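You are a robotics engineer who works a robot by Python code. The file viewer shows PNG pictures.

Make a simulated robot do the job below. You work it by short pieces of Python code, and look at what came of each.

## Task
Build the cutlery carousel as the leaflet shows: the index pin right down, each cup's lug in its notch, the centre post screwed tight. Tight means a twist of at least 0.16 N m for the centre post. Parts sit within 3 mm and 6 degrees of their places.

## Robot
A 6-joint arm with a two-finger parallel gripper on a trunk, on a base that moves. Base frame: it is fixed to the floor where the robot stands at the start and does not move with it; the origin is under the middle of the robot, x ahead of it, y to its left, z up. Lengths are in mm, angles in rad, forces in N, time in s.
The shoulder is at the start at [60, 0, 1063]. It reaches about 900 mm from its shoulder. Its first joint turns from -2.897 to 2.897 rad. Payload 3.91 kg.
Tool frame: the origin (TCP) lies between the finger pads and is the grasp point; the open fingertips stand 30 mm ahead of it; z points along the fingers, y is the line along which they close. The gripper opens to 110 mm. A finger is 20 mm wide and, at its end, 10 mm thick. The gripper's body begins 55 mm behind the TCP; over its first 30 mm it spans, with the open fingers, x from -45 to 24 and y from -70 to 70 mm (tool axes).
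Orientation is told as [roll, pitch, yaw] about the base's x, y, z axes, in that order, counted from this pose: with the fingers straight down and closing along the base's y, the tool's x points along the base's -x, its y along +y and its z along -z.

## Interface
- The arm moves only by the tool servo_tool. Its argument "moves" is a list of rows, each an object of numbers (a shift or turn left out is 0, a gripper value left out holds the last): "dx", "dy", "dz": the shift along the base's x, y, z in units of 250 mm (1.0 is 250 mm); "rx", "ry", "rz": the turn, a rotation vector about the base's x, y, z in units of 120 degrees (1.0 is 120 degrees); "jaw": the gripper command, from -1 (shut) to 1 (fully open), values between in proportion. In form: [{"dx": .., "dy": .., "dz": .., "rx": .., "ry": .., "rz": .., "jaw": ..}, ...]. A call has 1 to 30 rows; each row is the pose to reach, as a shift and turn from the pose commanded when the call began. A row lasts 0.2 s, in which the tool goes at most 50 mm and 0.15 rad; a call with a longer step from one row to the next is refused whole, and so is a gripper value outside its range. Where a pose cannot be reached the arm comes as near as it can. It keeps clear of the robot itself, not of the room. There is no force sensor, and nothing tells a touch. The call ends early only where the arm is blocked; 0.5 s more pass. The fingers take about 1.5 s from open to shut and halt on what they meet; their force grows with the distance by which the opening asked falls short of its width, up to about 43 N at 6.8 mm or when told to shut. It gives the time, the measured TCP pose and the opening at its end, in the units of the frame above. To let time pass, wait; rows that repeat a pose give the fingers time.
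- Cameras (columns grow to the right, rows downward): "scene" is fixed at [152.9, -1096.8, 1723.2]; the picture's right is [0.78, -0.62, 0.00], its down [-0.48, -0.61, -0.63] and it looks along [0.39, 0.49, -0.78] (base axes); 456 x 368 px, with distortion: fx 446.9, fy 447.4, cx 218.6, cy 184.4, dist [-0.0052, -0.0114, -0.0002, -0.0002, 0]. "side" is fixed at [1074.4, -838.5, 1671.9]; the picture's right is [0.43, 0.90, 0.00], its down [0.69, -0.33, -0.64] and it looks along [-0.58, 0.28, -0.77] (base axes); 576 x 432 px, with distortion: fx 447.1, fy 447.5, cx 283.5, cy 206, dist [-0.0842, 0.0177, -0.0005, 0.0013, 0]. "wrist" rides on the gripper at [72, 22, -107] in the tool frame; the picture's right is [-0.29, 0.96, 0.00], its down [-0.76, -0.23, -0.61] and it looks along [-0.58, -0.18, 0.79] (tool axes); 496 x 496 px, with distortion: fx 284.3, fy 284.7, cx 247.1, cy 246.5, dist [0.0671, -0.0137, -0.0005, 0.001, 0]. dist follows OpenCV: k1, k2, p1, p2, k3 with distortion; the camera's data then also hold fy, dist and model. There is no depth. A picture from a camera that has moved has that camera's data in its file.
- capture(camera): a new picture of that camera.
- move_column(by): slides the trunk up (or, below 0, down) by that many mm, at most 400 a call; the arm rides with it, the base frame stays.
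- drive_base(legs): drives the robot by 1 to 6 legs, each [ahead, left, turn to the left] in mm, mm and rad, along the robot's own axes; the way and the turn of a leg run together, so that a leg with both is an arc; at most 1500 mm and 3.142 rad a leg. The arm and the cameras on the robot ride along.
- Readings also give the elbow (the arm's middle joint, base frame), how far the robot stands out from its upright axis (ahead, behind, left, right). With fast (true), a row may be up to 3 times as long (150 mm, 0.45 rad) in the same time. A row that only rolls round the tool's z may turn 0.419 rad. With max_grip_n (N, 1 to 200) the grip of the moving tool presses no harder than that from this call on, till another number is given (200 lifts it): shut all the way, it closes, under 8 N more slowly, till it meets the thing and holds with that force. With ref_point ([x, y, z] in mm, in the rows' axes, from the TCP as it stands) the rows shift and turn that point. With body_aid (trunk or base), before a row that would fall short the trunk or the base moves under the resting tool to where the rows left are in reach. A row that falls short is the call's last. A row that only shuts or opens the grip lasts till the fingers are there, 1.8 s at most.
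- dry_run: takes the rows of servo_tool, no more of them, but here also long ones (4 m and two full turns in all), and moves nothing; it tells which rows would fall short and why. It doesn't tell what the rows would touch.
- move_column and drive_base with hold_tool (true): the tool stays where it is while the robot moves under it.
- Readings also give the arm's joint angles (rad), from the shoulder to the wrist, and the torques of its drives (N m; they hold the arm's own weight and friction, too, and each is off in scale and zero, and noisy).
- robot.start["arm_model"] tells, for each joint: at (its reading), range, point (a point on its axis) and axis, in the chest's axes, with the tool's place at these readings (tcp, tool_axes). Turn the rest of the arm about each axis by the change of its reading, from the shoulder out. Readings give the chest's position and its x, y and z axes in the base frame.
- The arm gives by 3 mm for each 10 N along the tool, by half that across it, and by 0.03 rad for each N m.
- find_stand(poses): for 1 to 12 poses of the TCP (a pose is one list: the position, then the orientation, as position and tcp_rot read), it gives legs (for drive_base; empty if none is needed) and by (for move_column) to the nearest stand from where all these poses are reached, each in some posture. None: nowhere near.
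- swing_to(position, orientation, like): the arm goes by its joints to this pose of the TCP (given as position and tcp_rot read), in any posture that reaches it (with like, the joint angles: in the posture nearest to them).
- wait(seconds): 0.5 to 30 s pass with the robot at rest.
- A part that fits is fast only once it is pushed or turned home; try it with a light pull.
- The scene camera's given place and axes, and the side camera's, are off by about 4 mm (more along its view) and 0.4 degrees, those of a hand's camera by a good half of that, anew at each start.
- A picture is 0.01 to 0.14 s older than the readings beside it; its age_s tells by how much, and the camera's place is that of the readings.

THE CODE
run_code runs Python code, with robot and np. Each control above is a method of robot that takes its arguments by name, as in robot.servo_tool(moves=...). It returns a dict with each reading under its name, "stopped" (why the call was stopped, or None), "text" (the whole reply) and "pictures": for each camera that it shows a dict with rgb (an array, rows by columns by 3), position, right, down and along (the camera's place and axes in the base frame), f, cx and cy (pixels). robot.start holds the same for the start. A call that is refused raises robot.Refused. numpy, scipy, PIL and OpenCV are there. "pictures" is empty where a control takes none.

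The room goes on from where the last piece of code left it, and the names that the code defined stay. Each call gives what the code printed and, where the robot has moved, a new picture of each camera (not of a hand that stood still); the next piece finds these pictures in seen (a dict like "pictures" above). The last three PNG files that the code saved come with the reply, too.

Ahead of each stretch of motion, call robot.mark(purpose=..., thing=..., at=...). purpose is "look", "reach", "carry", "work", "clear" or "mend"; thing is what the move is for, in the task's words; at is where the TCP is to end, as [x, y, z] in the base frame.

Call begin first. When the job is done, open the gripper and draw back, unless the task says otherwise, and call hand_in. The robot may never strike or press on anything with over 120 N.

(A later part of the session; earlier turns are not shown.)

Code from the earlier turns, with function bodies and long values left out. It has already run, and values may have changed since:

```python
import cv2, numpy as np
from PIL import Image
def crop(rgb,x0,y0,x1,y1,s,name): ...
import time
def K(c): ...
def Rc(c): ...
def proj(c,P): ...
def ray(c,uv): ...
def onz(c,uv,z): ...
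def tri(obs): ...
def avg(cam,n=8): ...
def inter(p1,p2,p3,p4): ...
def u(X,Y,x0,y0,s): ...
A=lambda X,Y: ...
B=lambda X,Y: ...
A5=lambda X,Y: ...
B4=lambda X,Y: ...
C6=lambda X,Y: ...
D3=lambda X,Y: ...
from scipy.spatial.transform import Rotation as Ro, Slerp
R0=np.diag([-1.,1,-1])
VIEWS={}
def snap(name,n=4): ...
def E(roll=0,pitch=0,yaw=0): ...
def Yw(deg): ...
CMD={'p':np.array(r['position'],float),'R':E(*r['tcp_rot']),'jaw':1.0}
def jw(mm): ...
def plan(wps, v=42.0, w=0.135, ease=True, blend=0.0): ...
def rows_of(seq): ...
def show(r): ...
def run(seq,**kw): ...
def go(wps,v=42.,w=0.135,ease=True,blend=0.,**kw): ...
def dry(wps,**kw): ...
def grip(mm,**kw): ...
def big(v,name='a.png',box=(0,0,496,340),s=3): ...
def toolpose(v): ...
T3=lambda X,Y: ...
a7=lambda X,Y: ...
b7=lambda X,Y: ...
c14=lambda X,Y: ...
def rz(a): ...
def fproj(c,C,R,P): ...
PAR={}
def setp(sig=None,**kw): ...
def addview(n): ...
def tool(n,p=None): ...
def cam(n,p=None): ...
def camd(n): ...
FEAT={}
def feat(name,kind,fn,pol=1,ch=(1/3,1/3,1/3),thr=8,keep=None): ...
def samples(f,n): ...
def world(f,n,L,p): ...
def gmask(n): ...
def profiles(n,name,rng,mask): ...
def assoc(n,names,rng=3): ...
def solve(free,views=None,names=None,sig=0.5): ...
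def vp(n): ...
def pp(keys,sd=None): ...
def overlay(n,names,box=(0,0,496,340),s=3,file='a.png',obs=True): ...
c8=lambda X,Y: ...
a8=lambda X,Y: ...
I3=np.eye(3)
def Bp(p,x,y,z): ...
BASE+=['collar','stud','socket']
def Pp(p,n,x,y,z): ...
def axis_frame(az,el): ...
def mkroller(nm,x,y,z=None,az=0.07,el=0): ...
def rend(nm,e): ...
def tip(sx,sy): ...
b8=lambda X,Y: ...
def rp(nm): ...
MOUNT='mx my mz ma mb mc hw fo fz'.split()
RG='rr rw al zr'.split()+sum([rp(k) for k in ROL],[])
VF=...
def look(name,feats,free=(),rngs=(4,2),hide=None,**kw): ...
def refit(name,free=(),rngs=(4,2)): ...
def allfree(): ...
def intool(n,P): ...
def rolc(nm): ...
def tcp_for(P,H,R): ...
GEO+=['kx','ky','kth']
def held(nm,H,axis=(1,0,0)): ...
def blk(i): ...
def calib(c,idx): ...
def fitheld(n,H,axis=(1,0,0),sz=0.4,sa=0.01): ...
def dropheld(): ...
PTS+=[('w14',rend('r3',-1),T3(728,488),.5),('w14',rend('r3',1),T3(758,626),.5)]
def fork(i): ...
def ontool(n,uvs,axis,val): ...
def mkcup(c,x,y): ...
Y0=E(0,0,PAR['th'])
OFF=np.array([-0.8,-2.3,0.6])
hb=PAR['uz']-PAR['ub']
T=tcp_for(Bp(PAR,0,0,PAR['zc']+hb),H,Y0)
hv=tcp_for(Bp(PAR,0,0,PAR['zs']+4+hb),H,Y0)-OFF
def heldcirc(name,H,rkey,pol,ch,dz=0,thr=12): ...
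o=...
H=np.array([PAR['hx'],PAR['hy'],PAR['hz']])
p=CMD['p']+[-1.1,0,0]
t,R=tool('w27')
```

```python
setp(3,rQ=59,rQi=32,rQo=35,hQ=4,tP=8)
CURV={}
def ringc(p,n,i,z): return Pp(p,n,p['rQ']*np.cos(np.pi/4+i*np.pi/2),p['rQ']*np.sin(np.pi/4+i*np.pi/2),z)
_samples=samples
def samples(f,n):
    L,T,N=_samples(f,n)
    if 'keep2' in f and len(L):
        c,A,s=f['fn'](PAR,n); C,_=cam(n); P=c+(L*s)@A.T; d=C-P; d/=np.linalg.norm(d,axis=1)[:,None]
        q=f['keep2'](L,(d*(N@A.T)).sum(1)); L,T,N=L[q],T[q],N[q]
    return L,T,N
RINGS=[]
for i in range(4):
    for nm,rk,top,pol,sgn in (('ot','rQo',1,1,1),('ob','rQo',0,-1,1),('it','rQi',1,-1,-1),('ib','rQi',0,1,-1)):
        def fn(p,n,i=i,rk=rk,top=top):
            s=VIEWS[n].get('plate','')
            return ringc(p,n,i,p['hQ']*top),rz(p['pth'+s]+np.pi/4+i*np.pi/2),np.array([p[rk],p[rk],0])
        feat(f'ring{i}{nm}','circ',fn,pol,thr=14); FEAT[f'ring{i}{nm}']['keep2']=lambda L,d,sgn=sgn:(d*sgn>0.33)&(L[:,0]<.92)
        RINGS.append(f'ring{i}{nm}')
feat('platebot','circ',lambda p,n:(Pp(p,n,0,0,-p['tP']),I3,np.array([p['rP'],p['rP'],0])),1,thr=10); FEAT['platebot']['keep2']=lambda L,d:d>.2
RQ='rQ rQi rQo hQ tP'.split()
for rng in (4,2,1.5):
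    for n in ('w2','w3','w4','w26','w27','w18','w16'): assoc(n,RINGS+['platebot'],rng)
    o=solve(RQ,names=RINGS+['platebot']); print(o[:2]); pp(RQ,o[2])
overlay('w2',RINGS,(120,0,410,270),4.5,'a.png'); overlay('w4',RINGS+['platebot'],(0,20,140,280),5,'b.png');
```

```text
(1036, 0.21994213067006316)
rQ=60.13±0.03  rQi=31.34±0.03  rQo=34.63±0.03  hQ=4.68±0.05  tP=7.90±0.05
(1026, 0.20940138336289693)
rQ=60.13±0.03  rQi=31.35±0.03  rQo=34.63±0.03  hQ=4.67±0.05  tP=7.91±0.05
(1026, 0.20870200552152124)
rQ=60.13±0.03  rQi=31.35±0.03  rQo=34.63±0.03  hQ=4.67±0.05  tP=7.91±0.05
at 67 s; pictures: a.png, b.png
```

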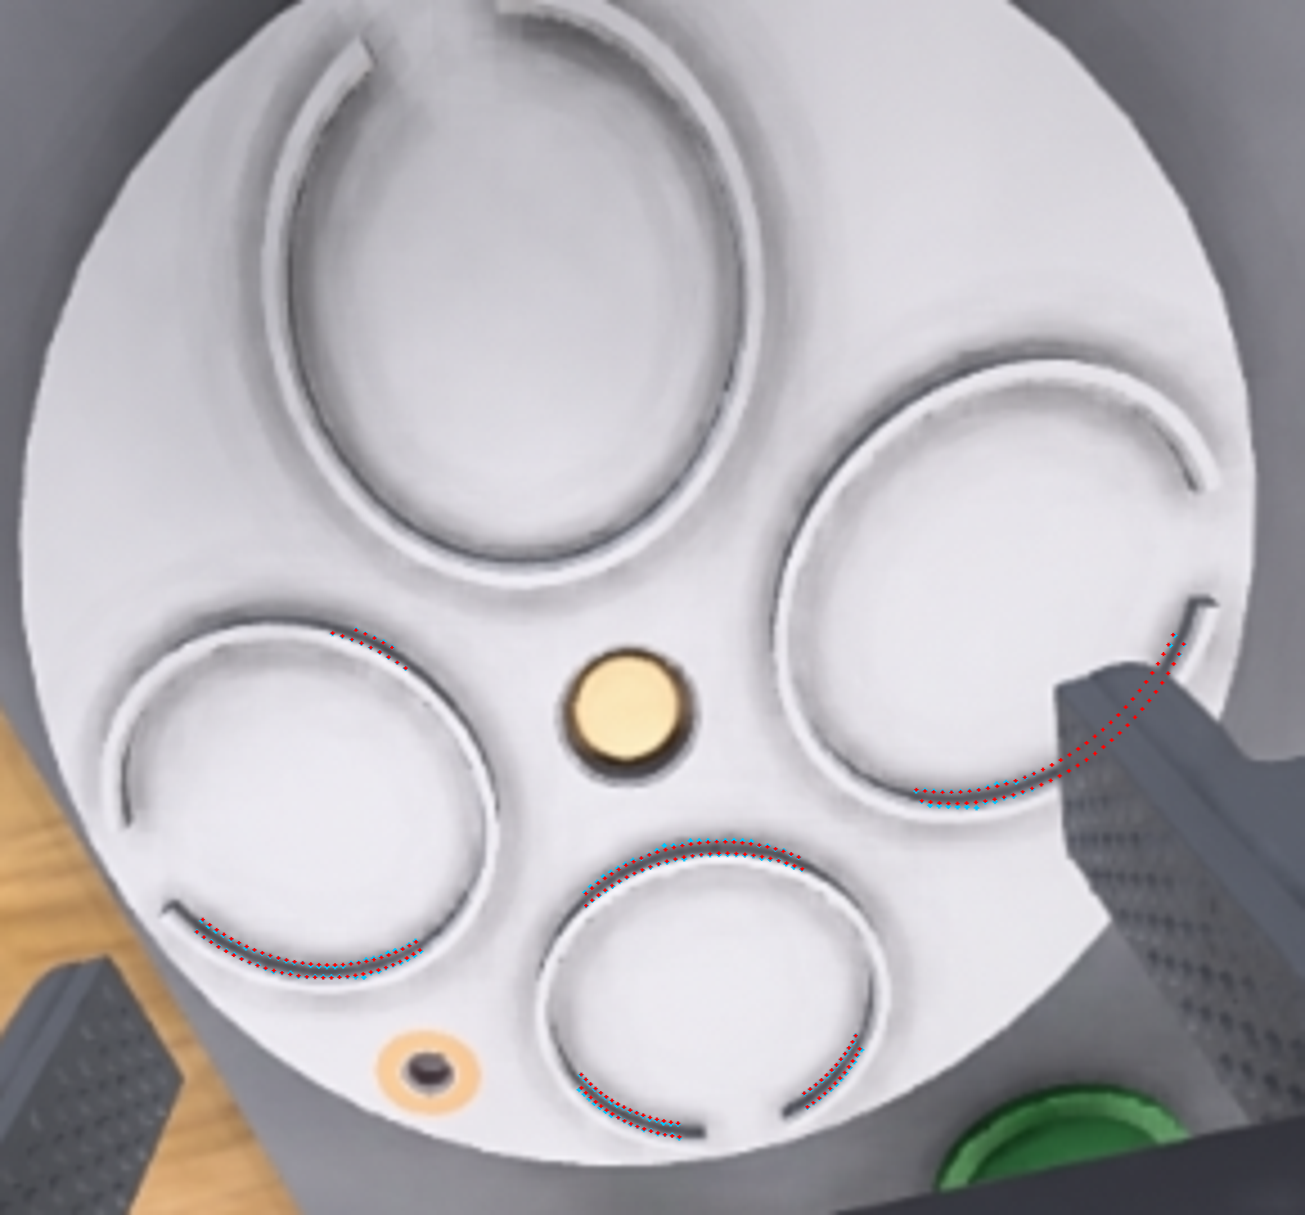

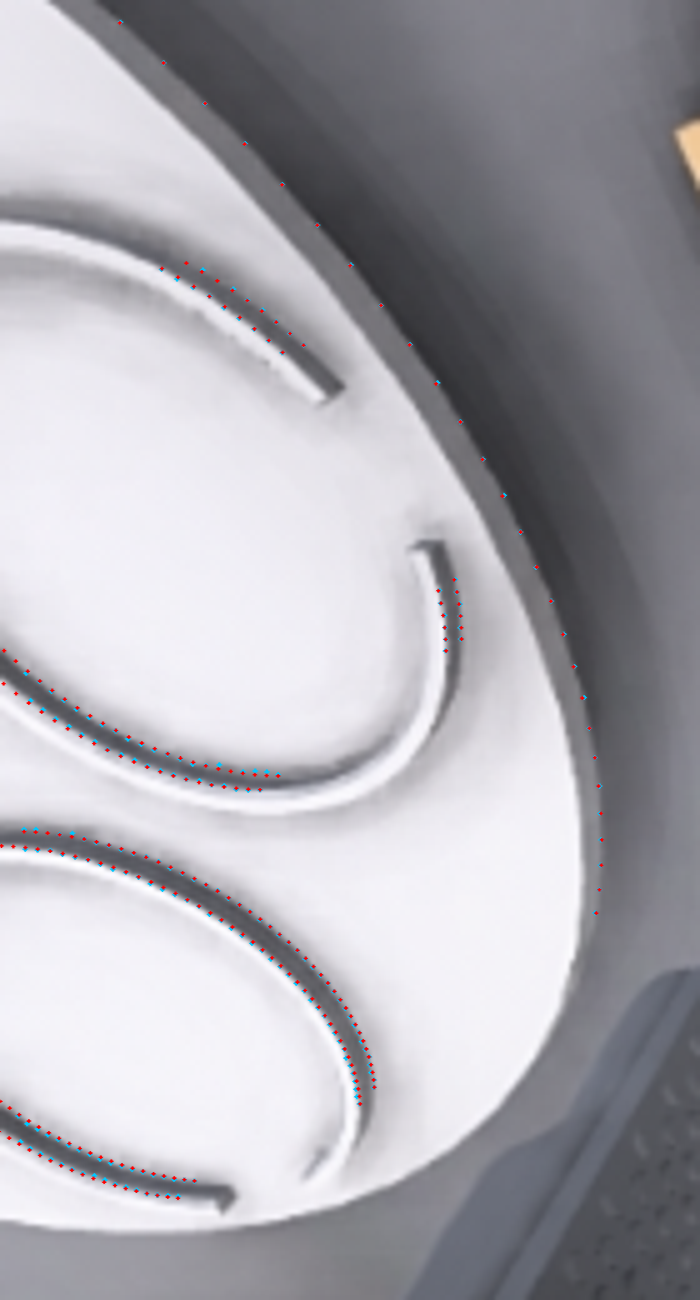

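```python
robot.mark(purpose='clear',thing='bush on the spindle',at=[453,-230,872])
grip(36)
YP=E(0,0,PAR['pth']+np.pi/4)
T=np.array([PAR['px'],PAR['py'],PAR['zt']+30]); OFF=np.array([-0.3,-2.3,0.6]); hv=T-OFF+[0,0,12]; print(T)
assert np.linalg.norm(T[:2]-[473,-474])<4
robot.mark(purpose='reach',thing='plate',at=T.round().tolist())
p=CMD['p']
go([(p+[0,0,40],Y0,None,22),([456,-260,880],YP,42),([471,-450,866],YP,74),([hv[0],hv[1],852],YP,None,22),(hv,YP,None,12)],blend=0.6)
v=look('w28',['plate','oring','peg']+RINGS); overlay('w28',VF['w28']); print(T+[0,0,12])
```

```text
t 67.1 pos [451.7, -229.1, 831.2] rot [0.0, 0.002, 0.076] open 36.4 stop None | cmd [ 453.09 -227.44  830.61] [0.0, 0.0, 0.0738]
  q [-0.178, 0.744, 0.0, 1.937, 0.003, 0.463, 0.093] tau [-0.02, -13.79, 0.44, -1.31, 0.12, 0.05, -0.15]
[ 473.01 -474.29  824.86]
t 70.3 pos [472.5, -474.4, 837.9] rot [0.002, 0.002, 0.076] open 74.2 stop None | cmd [ 473.31 -471.99  836.26] [0.0, 0.0, 0.0753]
  q [0.468, 0.806, 0.0, 1.737, 0.002, 0.6, -0.552] tau [-0.08, -15.8, 0.47, -1.49, -0.02, 0.08, -0.11]
w28 (277, 0.17200617730866205) tool [ 472.59 -474.87  836.9 ] [0.002, 0.0021, 0.0765] minus cmd [-0.72 -2.89  0.64]
[ 473.01 -474.29  836.86]
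at 70 s; pictures: scene, wrist, side, a.png
```

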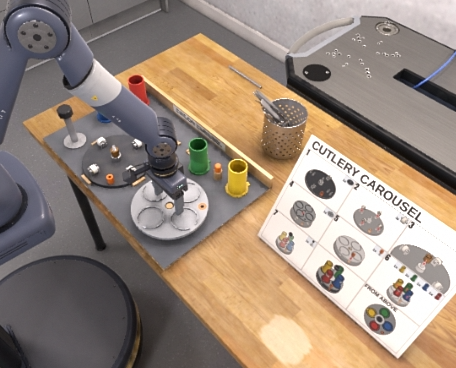

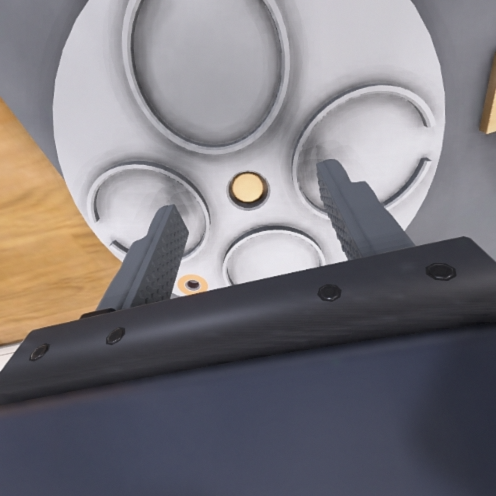

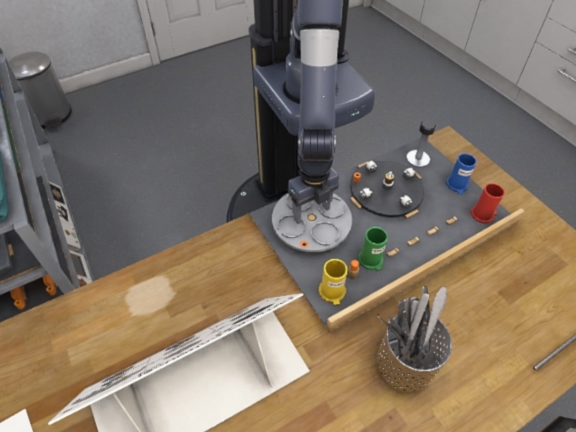

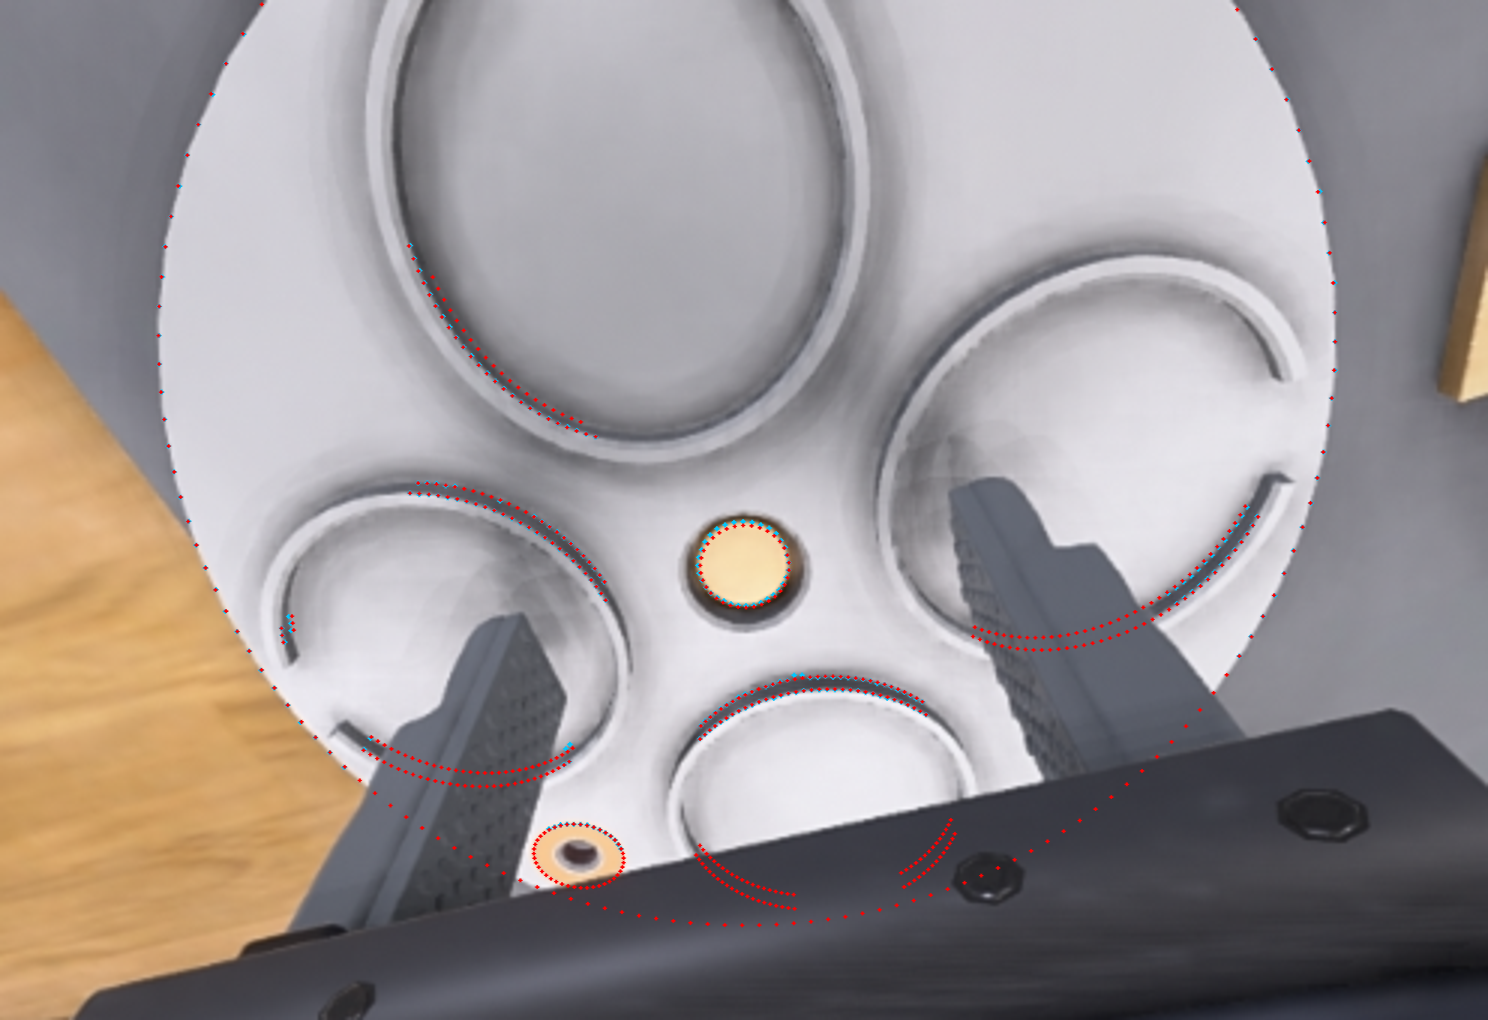

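```python
t0=time.time()
FREE=GEO+MOUNT+RG+RQ+'rF zF rC zC cupgx cupgy cuprx cupry ub rU'.split()+sum([vp(n) for n in VF if VF[n]],[])
o=solve(FREE); print(o[:2],time.time()-t0); pp(GEO,o[2]);pp(MOUNT,o[2]); pp(RQ+'rF zF rC zC cupgx cupgy cuprx cupry ub rU'.split(),o[2])
for n in VF:
    if VF[n] and 'cmd' in VIEWS[n]: print(n,tool(n)[0]-VIEWS[n]['cmd'][0],end=' | ')
print(); print(intool('w28',[PAR['px'],PAR['py'],PAR['zt']]))
```

```text
(6167, 0.16726516245623646) 58.065305948257446
bx=453.79±0.16  by=-229.55±0.13  th=0.0729  zp=792.66±0.38  ri=64.46±0.06  ro=85.45±0.09  pt=6.16±0.01  pa=2.79±0.01  pb=2.90±0.01  zb=768.71±0.38  rb=104.99±0.10  bl=19.95±0.03  bw=3.99±0.02  zc=791.32±0.38  rc=13.89±0.02  zs=827.73±0.38  rs=2.95±0.03  sx=-60.04±0.07  sy=-59.94±0.07  zk=795.60±0.38  rk=8.96±0.02  px=472.91±0.21  py=-473.99±0.25  pth=-0.7127  zt=794.79±0.38  rP=99.99±0.10  rI=85.10±0.13  rO=10.81±0.06  zg=790.76±0.41  rg=8.76±0.05  ux=570.71±0.19  uy=-165.04±0.15  uz=783.78±0.38  ru=10.62±0.02  rv=7.17±0.02  kx=0.04±0.03  ky=0.01±0.03  kth=0.0001
mx=-1.99±0.16  my=-0.09±0.10  mz=0.97±0.35  ma=0.0024  mb=-0.0008  mc=0.0017  hw=9.69±0.10  fo=1.01±0.12  fz=29.99±0.27
rQ=60.03±0.06  rQi=31.27±0.05  rQo=34.55±0.05  hQ=4.65±0.04  tP=7.99±0.07  rF=30.94±0.06  zF=767.14±0.43  rC=24.95±0.05  zC=856.49±0.38  cupgx=627.06±0.26  cupgy=-394.06±0.27  cuprx=640.33±0.31  cupry=-50.36±0.28  ub=761.87±0.40  rU=10.74±0.03
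w6 [-1.49 -0.56  0.08] | w7 [-0.65 -0.78 -0.14] | w8 [ 0.01 -0.68 -0.2 ] | w9 [-0.6  -1.    1.06] | w10 [-0.7  -1.39 -0.66] | w11 [-0.26 -1.81  0.57] | w12 [-1.42 -1.99  0.17] | w13 [-1.07 -2.08  1.55] | w14 [-1.24 -2.1  -0.12] | w15 [-2.04 -2.56  1.97] | w16 [-0.41 -1.54  0.88] | w17 [-0.32 -1.86  0.72] | w18 [-0.78 -2.31  0.23] | w19 [ 0.03 -2.85  0.49] | w21 [-1.24 -3.91  1.6 ] | w22 [-0.29 -2.25  0.36] | w23 [-0.66 -1.91  2.26] | w24 [-0.21 -1.78 -0.79] | w25 [-0.52 -1.84  0.98] | w26 [ 0.92 -2.28 -0.43] | w27 [ 0.08 -2.2   1.81] | w28 [-0.78 -2.56  0.39] | 
[-0.49  0.46 41.87]
at 70 s; pictures: none, as the robot has not moved
```

```python
YP=E(0,0,PAR['pth']+np.pi/4)
p=CMD['p']+[0.2,0.4,-13.0]
go([(p,YP,69)],v=6)
grip(0,max_grip_n=25)
v=look('w29',['plate','oring']+RINGS); print(intool('w29',[PAR['px'],PAR['py'],PAR['zt']])); overlay('w29',VF['w29']);
```

```text
t 71.3 pos [471.6, -472.8, 825.8] rot [0.0, 0.002, 0.076] open 69.2 stop None | cmd [ 473.51 -471.59  823.26] [0.0, 0.0, 0.0727]
  q [0.464, 0.838, 0.0, 1.733, -0.002, 0.572, -0.545] tau [-0.29, -13.55, 0.92, -0.73, 0.13, -0.02, -0.06]
t 72.3 pos [471.6, -472.7, 825.8] rot [0.0, 0.002, 0.076] open 58.2 stop None | cmd [ 473.51 -471.59  823.26] [0.0, 0.0, 0.0727]
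  q [0.464, 0.838, 0.0, 1.733, -0.002, 0.572, -0.545] tau [-0.3, -15.48, 0.71, -1.53, 0.39, -0.03, -0.2]
w29 (270, 0.16865370027699156) tool [ 473. -474.  825.] [-0.0004, 0.0007, 0.0742] minus cmd [-0.51 -2.41  1.74]
[ 0.07  0.03 30.22]
at 72 s; pictures: scene, wrist, side, a.png
```

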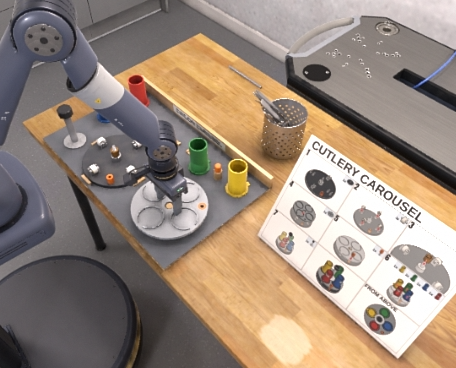

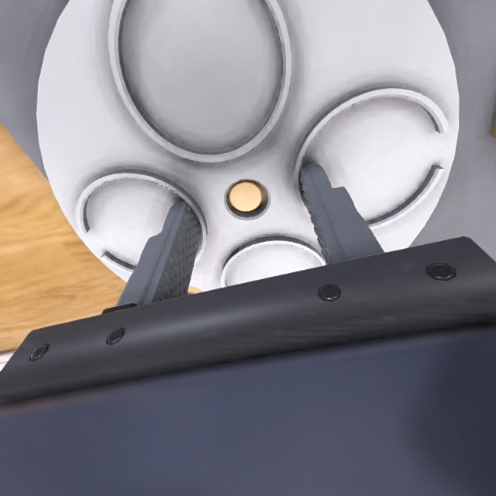

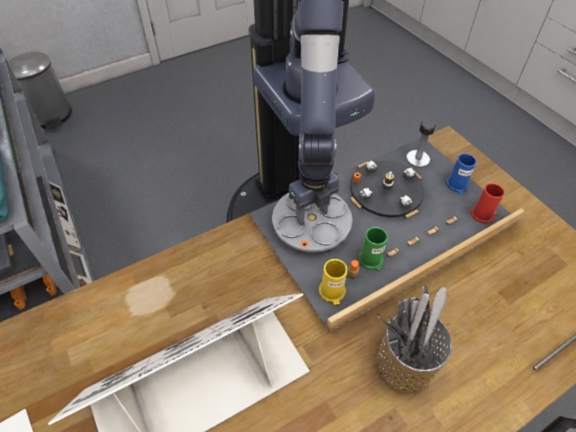

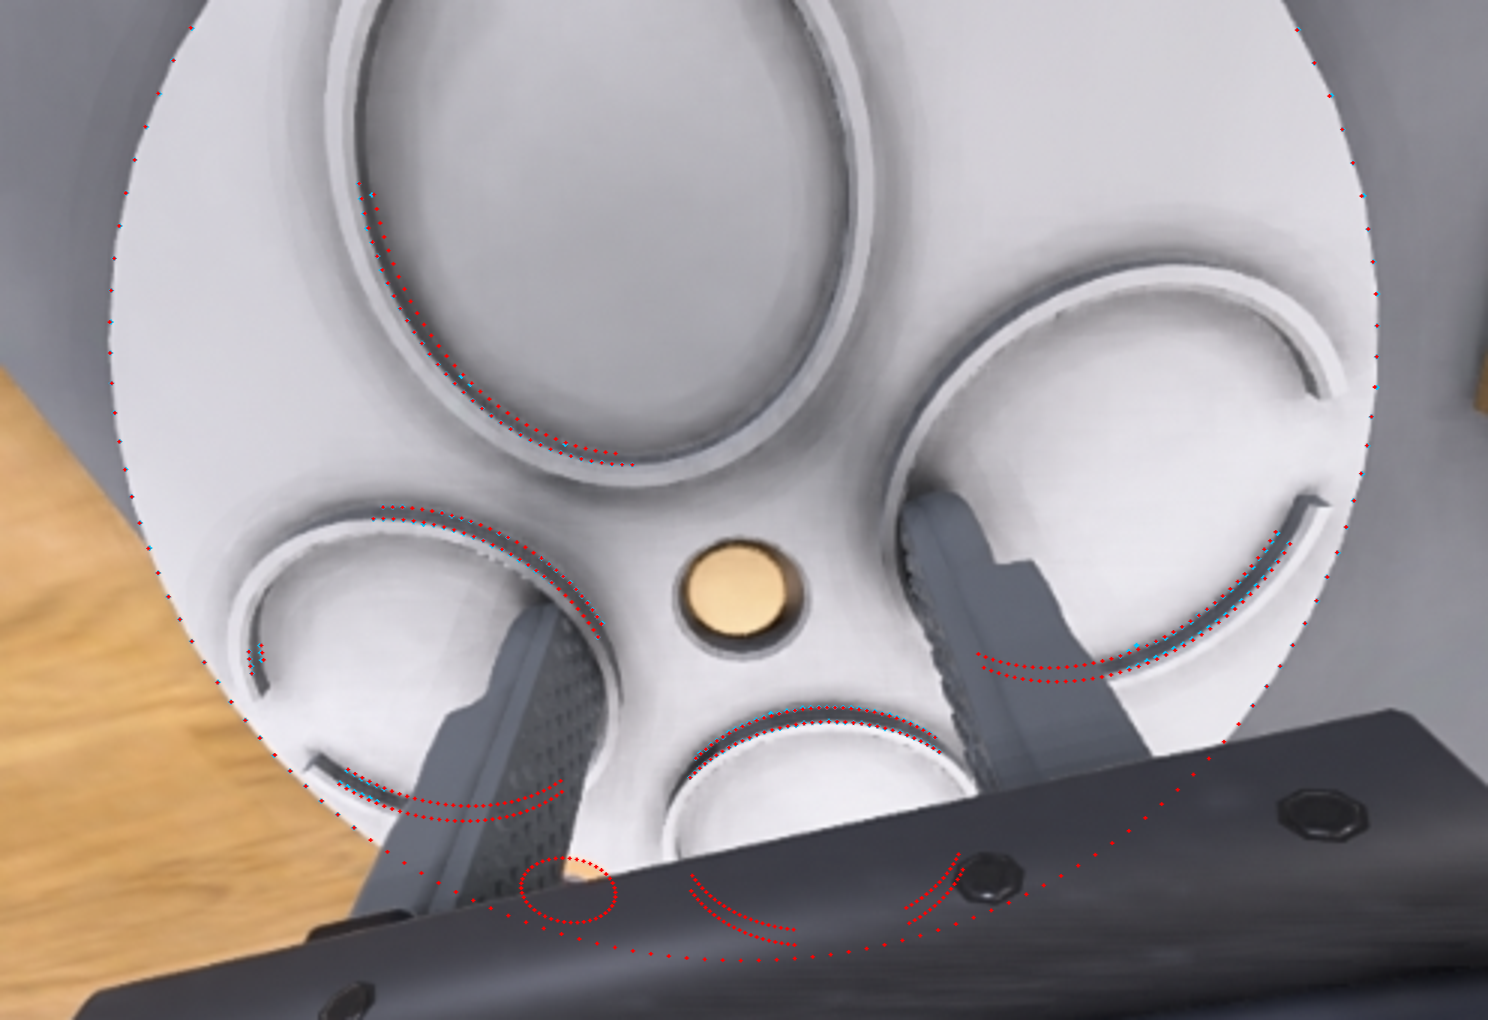

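```python
T=Bp(PAR,0,0,807.6+30.2)
robot.mark(purpose='carry',thing='plate onto the bush and rollers',at=T.round().tolist())
p=CMD['p']
go([(p+[0,0,16],YP)],v=7)
v=look('w30',[]); 
d=np.abs(v['rgb'].astype(int)-VIEWS['w29']['rgb']).max(2)
Image.fromarray(np.hstack([VIEWS['w29']['rgb'][:330],v['rgb'][:330]])).resize((1984,660),Image.BICUBIC).save('a.png')
```

```text
t 73.4 pos [472.5, -472.3, 840.1] rot [0.0, 0.002, 0.076] open 58.1 stop None | cmd [ 473.51 -471.59  839.26] [0.0, 0.0, 0.0727]
  q [0.461, 0.798, 0.0, 1.738, 0.0, 0.606, -0.543] tau [-0.17, -16.95, 0.87, -1.73, 0.01, 0.11, -0.05]
at 73 s; pictures: scene, wrist, side, a.png
```

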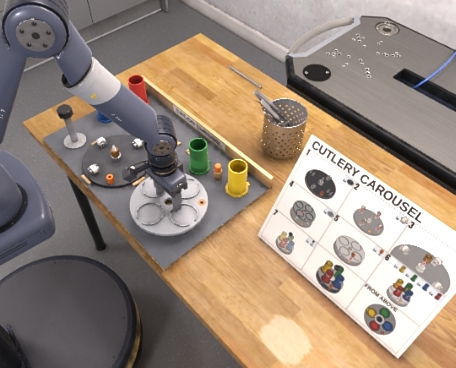

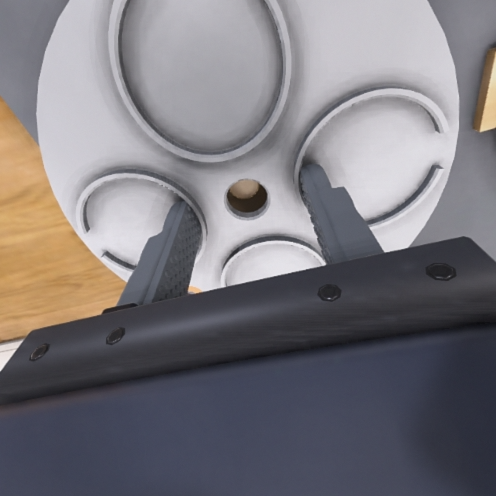

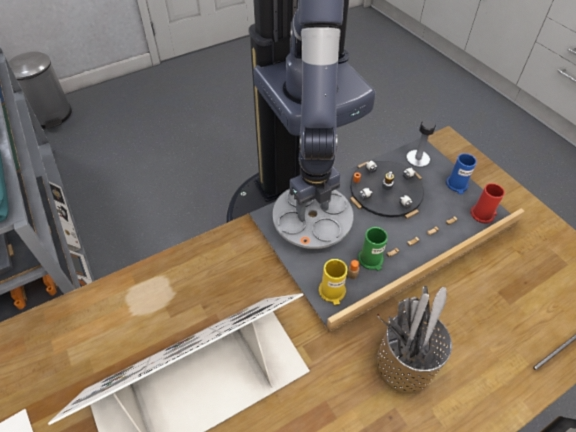

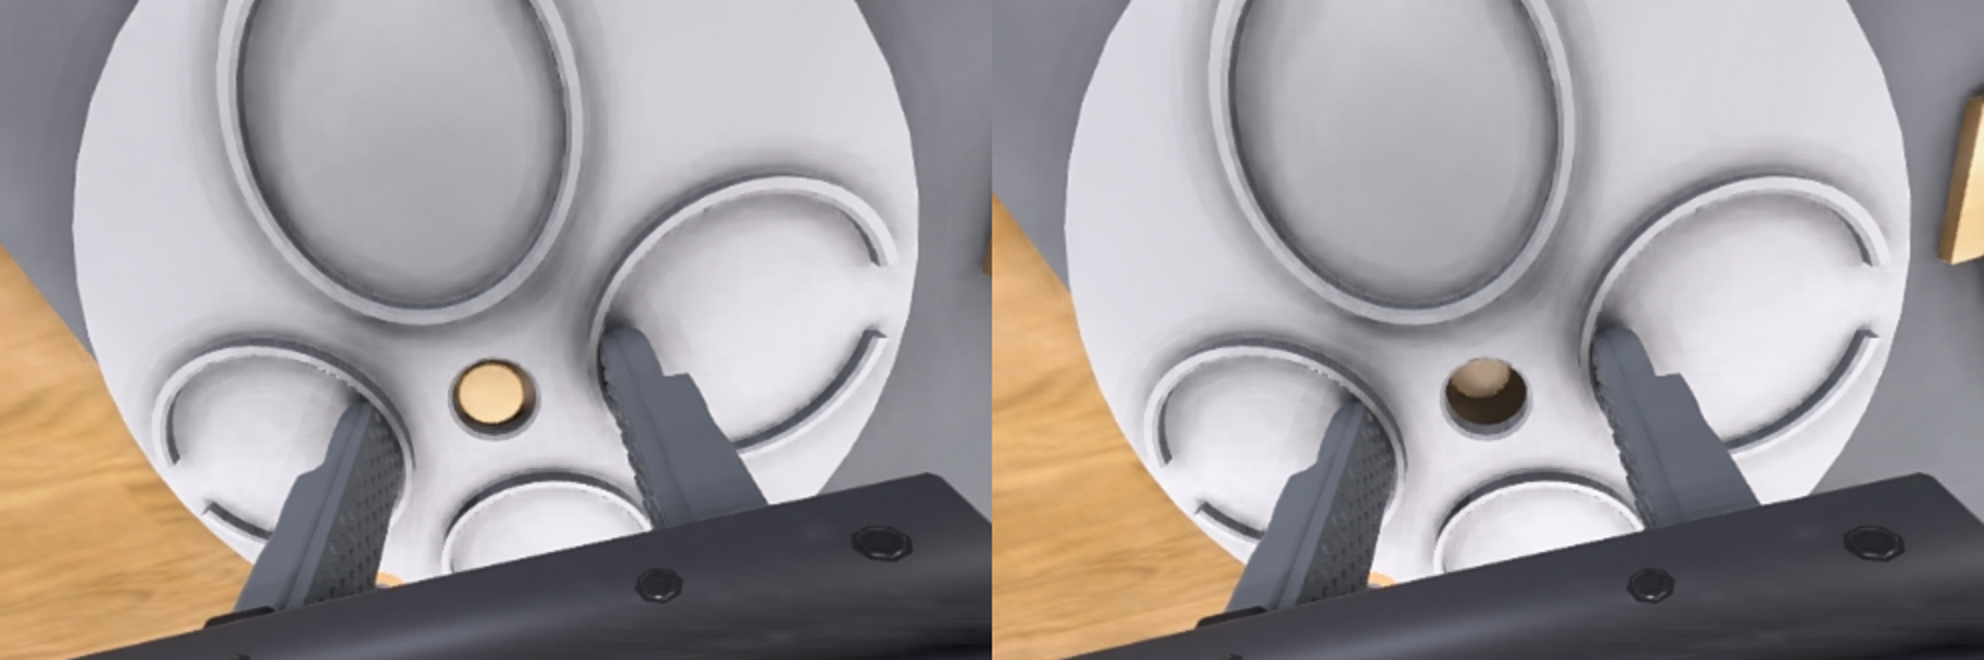

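```python
YQ=E(0,0,-1.4972-0.001)
OFF=np.array([-0.2,-2.0,0.3]); hv=Bp(PAR,0,0,858.0)-OFF; print(hv)
p=CMD['p']
go([([p[0],p[1]+4,865],YP,None,18),([471,-440,882],Yw(-8),None,30),([hv[0]+1,hv[1]-14,882],YQ,None,30),([hv[0],hv[1],877],YQ,None,12),(hv,YQ,None,9)],w=0.11,blend=0.5)
v=look('w31',[]); big(v,'a.png'); crop(v['rgb'],210,160,285,235,12,'b.png')
```

```text
[ 453.99 -227.55  857.7 ]
t 77.9 pos [453.7, -227.8, 858.5] rot [0.001, 0.004, -1.496] open 58.1 stop None | cmd [ 453.99 -227.55  857.7 ] [0.0, 0.0, -1.4982]
  q [-0.178, 0.668, 0.0, 1.937, 0.007, 0.534, 1.663] tau [0.43, -14.39, 0.78, -1.66, 0.0, 0.02, -0.12]
at 78 s; pictures: scene, wrist, side, a.png, b.png
```

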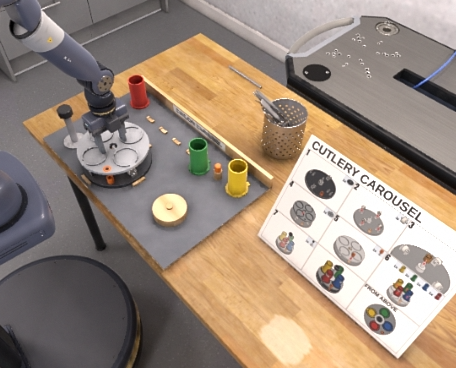

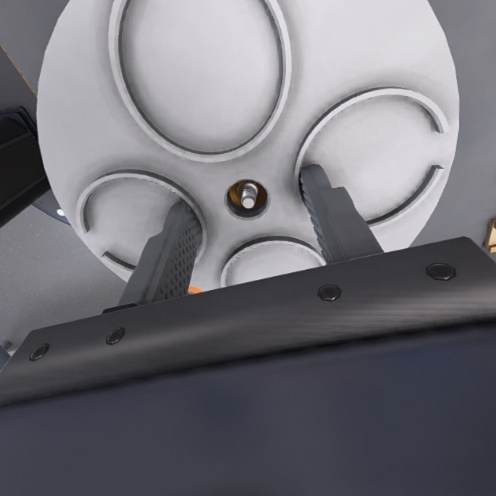

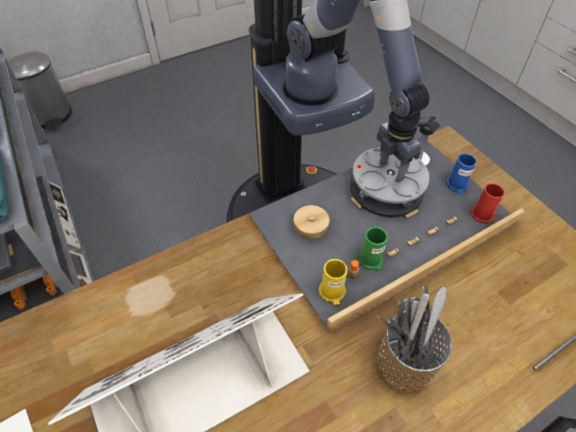

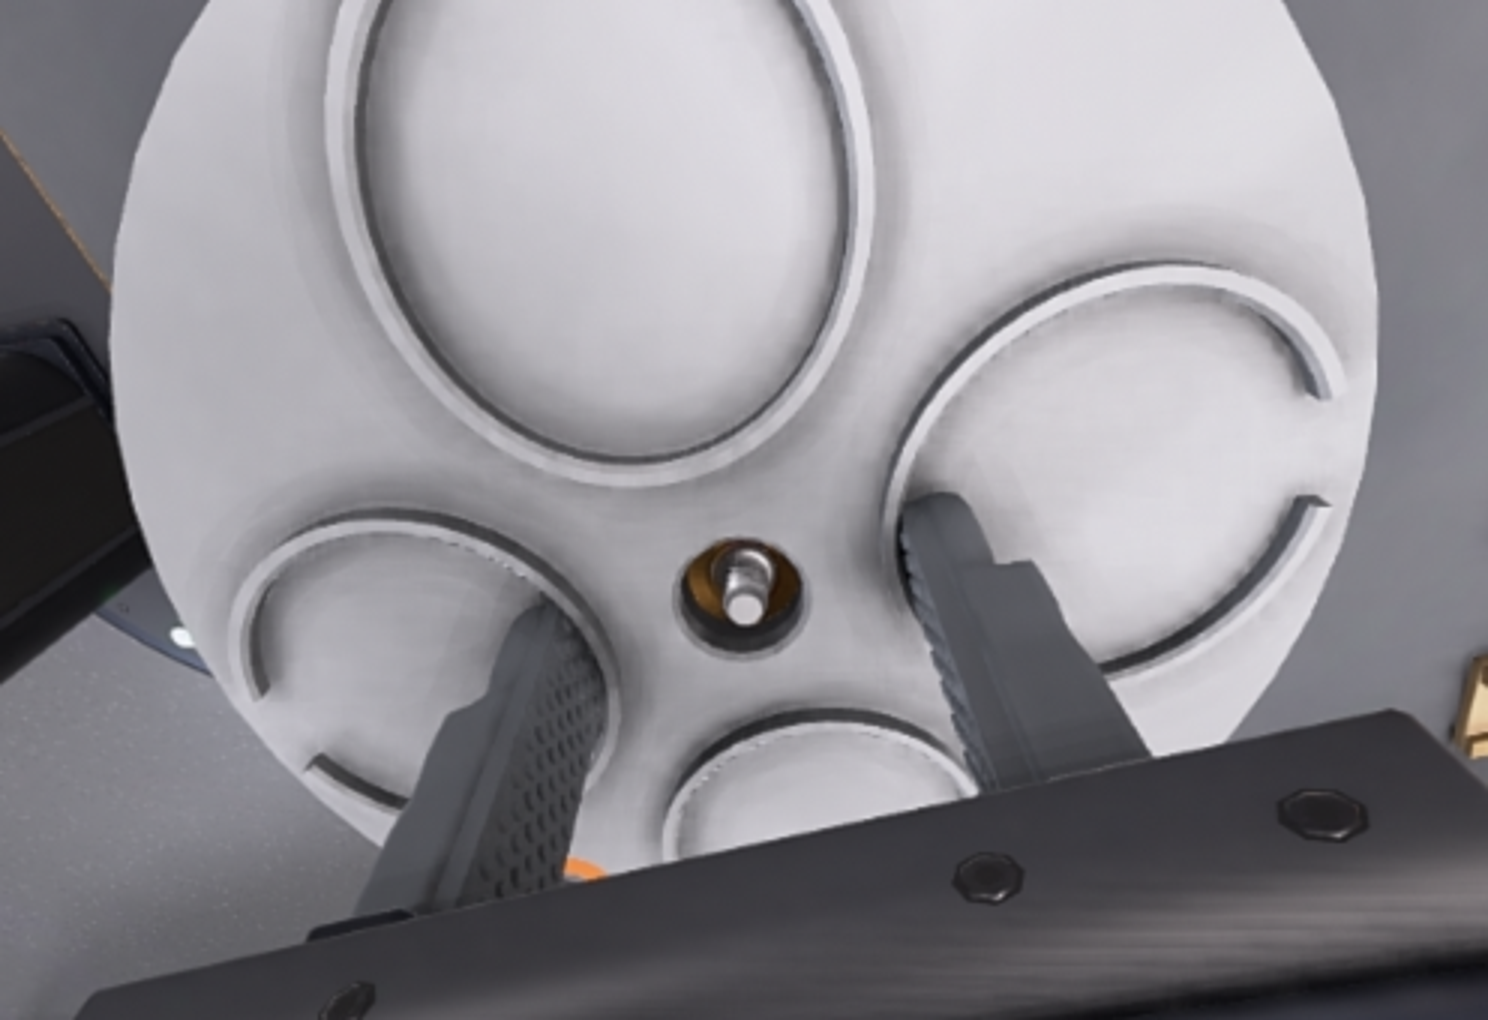

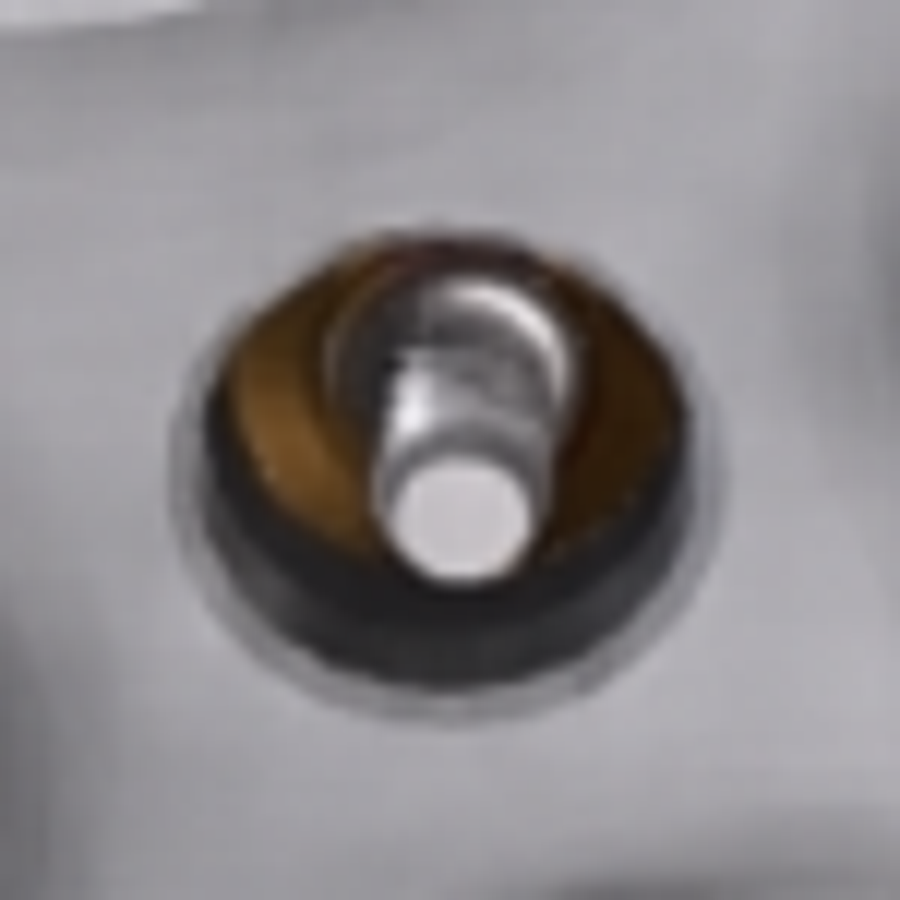

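```python
PTS.append(('w31',lambda p,n:Bp(p,0,0,p['zs']),u(461,519,210,160,12),.2))
o=solve(vp('w31'),views=['w31']); t,R=tool('w31'); print(t,t-CMD['p'],np.round(Ro.from_matrix(R@R0).as_euler('xyz'),4).tolist())
print('hole in tool',ontool('w31',[u(449,472,210,160,12)],2,30.2))
print('plate centre',t+R@[0.07,0.03,30.2],Bp(PAR,0,0,0))
```

```text
[ 453.42 -228.14  857.98] [-0.57 -0.59  0.28] [0.0001, 0.0036, -1.4956]
hole in tool [[ 0.88  0.44 30.2 ]]
plate centre [ 453.44 -227.96  827.78] [ 453.79 -229.55    0.  ]
at 78 s; pictures: none, as the robot has not moved
```

```python
YQ=E(0,0,-1.4982-0.001)
p=CMD['p']+[0.3,-1.2,0]
go([(p+[0,0,-2],YQ,None,2.5),(p+[0,0,-21.7],YQ,None,5)])
v=look('w32',[]); big(v,'a.png'); crop(v['rgb'],210,160,285,235,12,'b.png'); print(tool('w32')[0])
```

```text
t 79.6 pos [453.5, -229.5, 838.1] rot [0.001, 0.002, -1.496] open 58.1 stop None | cmd [ 454.29 -228.75  836.  ] [0.0, 0.0, -1.4992]
  q [-0.175, 0.726, 0.0, 1.934, 0.003, 0.48, 1.662] tau [0.41, -14.03, 0.41, -1.08, 0.03, -0.16, -0.07]
[ 453.88 -230.06  837.85]
at 80 s; pictures: scene, wrist, side, a.png, b.png
```

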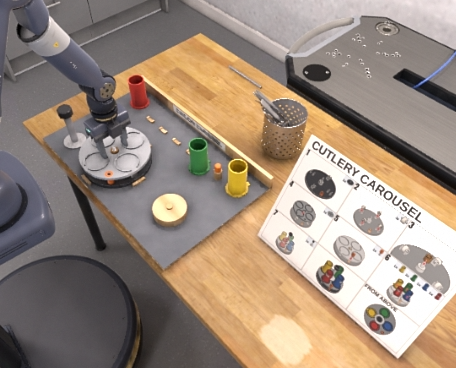

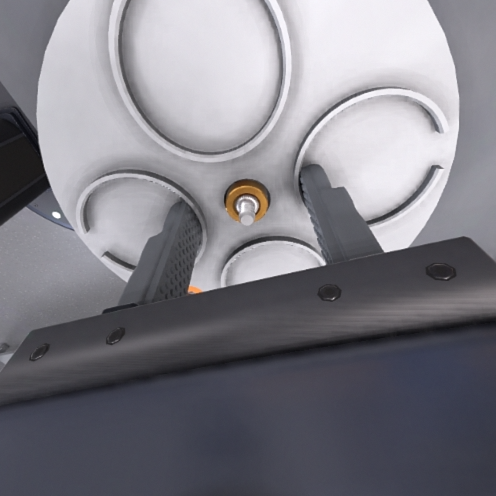

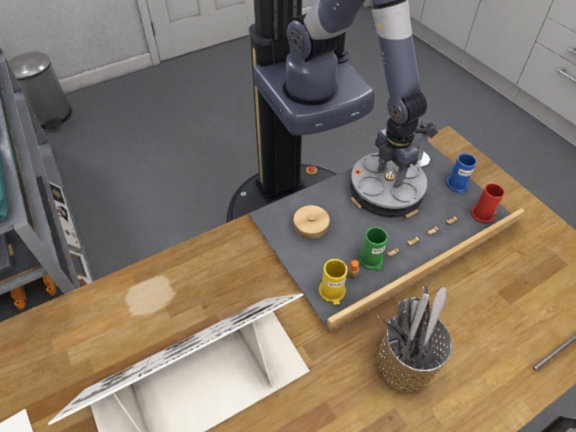

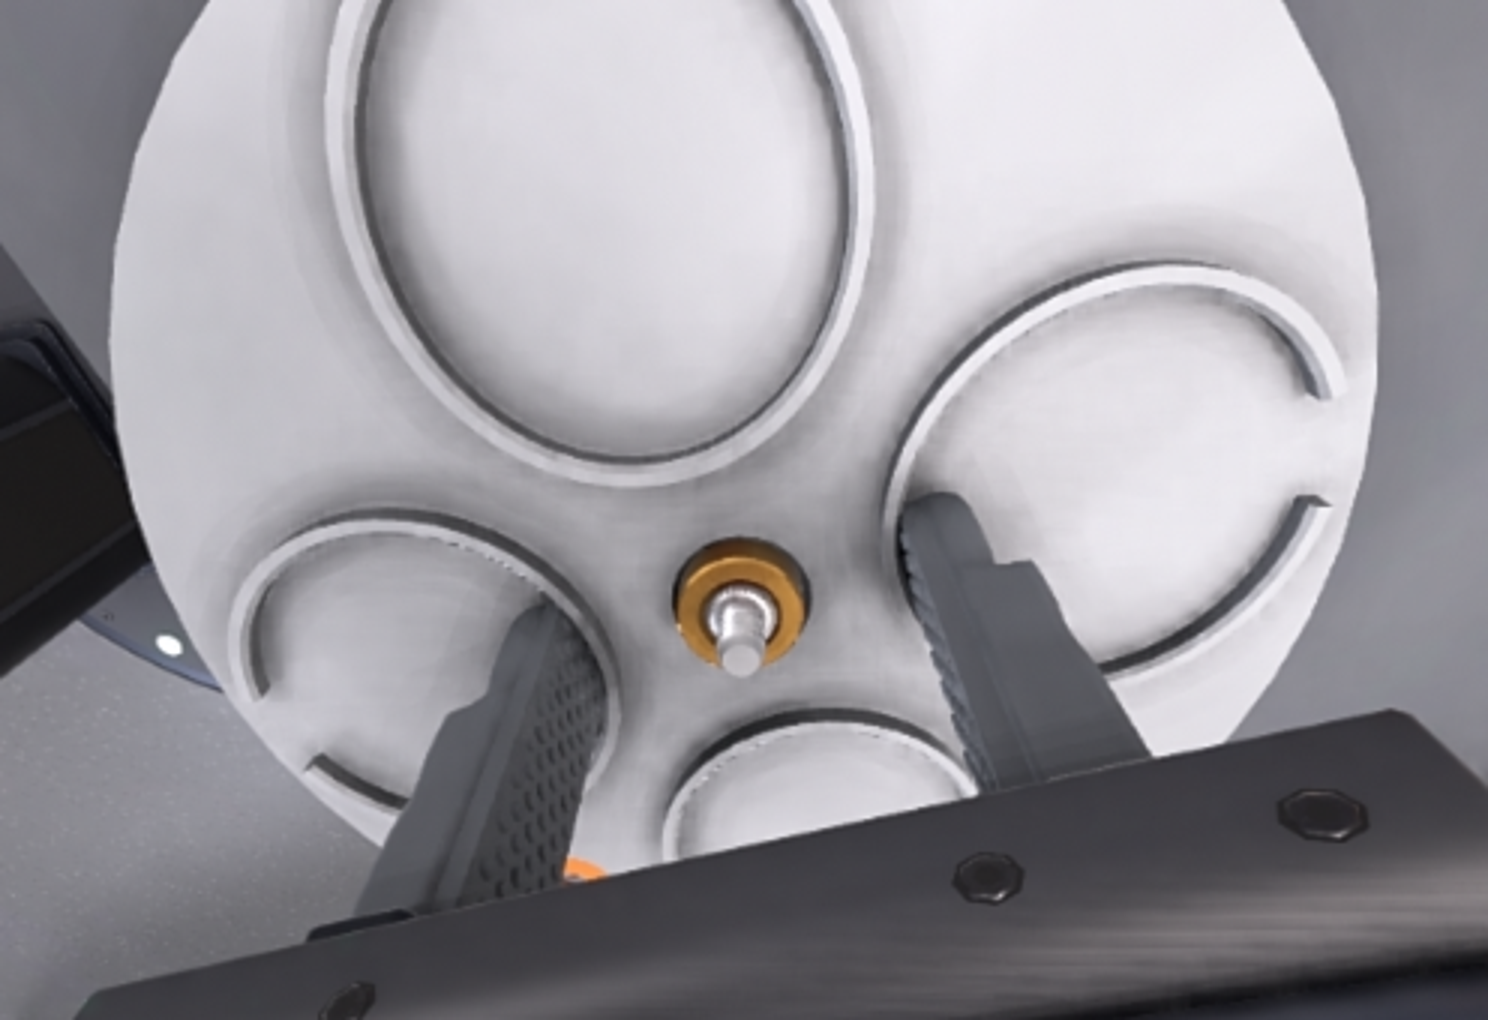

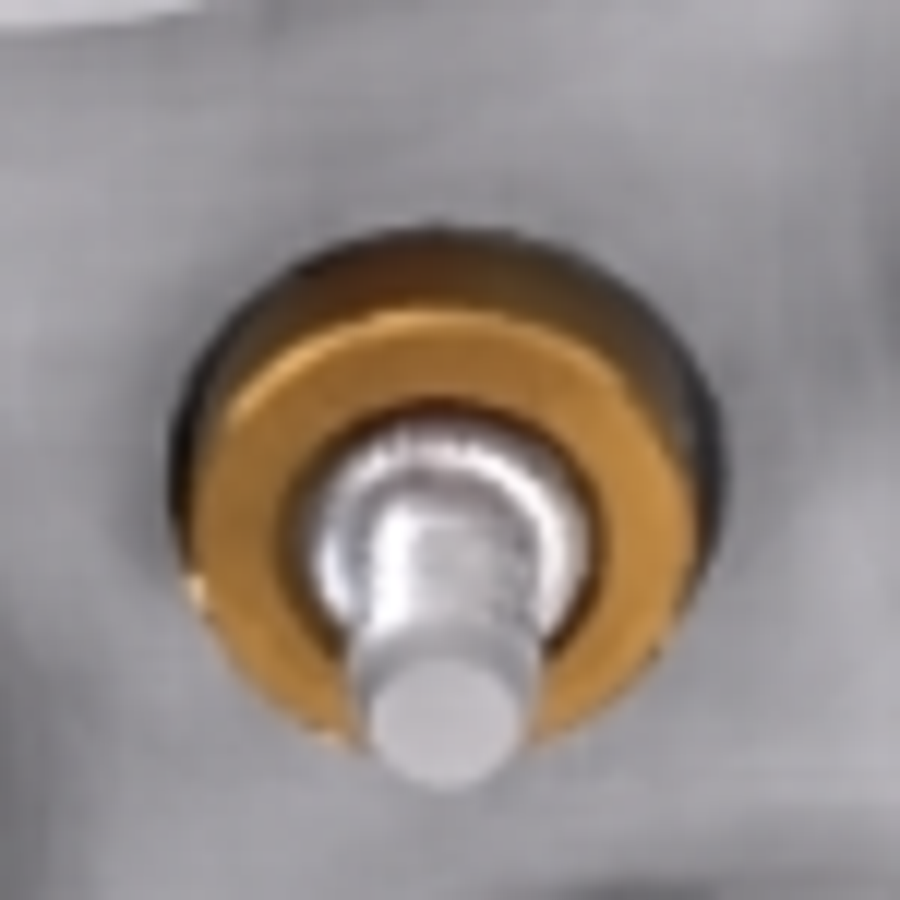

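```python
robot.mark(purpose='clear',thing='plate on the base',at=[454,-230,880])
grip(68)
YN=Yw(-80); OFF=np.array([-0.4,-2.0,0.5]); hv=np.array([646,-456.4,850])-OFF
robot.mark(purpose='reach',thing='index pin',at=[646,-456,830])
p=CMD['p']
wps=[(p+[0,0,28],YQ,None,14),(p+[15,-20,62],YQ,62),([625,-432,912],YN,40),([hv[0],hv[1],890],YN,36,25),(hv,YN,None,18)]
dry(wps); go(wps,blend=0.6)
v=look('w33',[]); overlay('w33',['gfl','gbody','yfl','ybody']);
```

```text
t 80.3 pos [453.5, -229.2, 837.9] rot [0.0, 0.0, -1.497] open 67.8 stop None | cmd [ 454.29 -228.75  836.  ] [0.0, 0.0, -1.4992]
  q [-0.176, 0.728, 0.0, 1.934, 0.002, 0.48, 1.665] tau [0.78, -12.86, 0.82, -0.57, 0.02, -0.16, -0.16]
every row is in reach
t 83.7 pos [644.8, -455.3, 850.1] rot [-0.001, -0.004, -1.393] open 35.8 stop None | cmd [ 646.4 -454.4  849.5] [0.0, 0.0, -1.3963]
  q [0.293, 1.045, 0.0, 1.129, -0.005, 0.965, 1.098] tau [0.38, -20.75, 0.56, -3.28, 0.02, 0.03, -0.14]
at 84 s; pictures: scene, wrist, side, a.png
```

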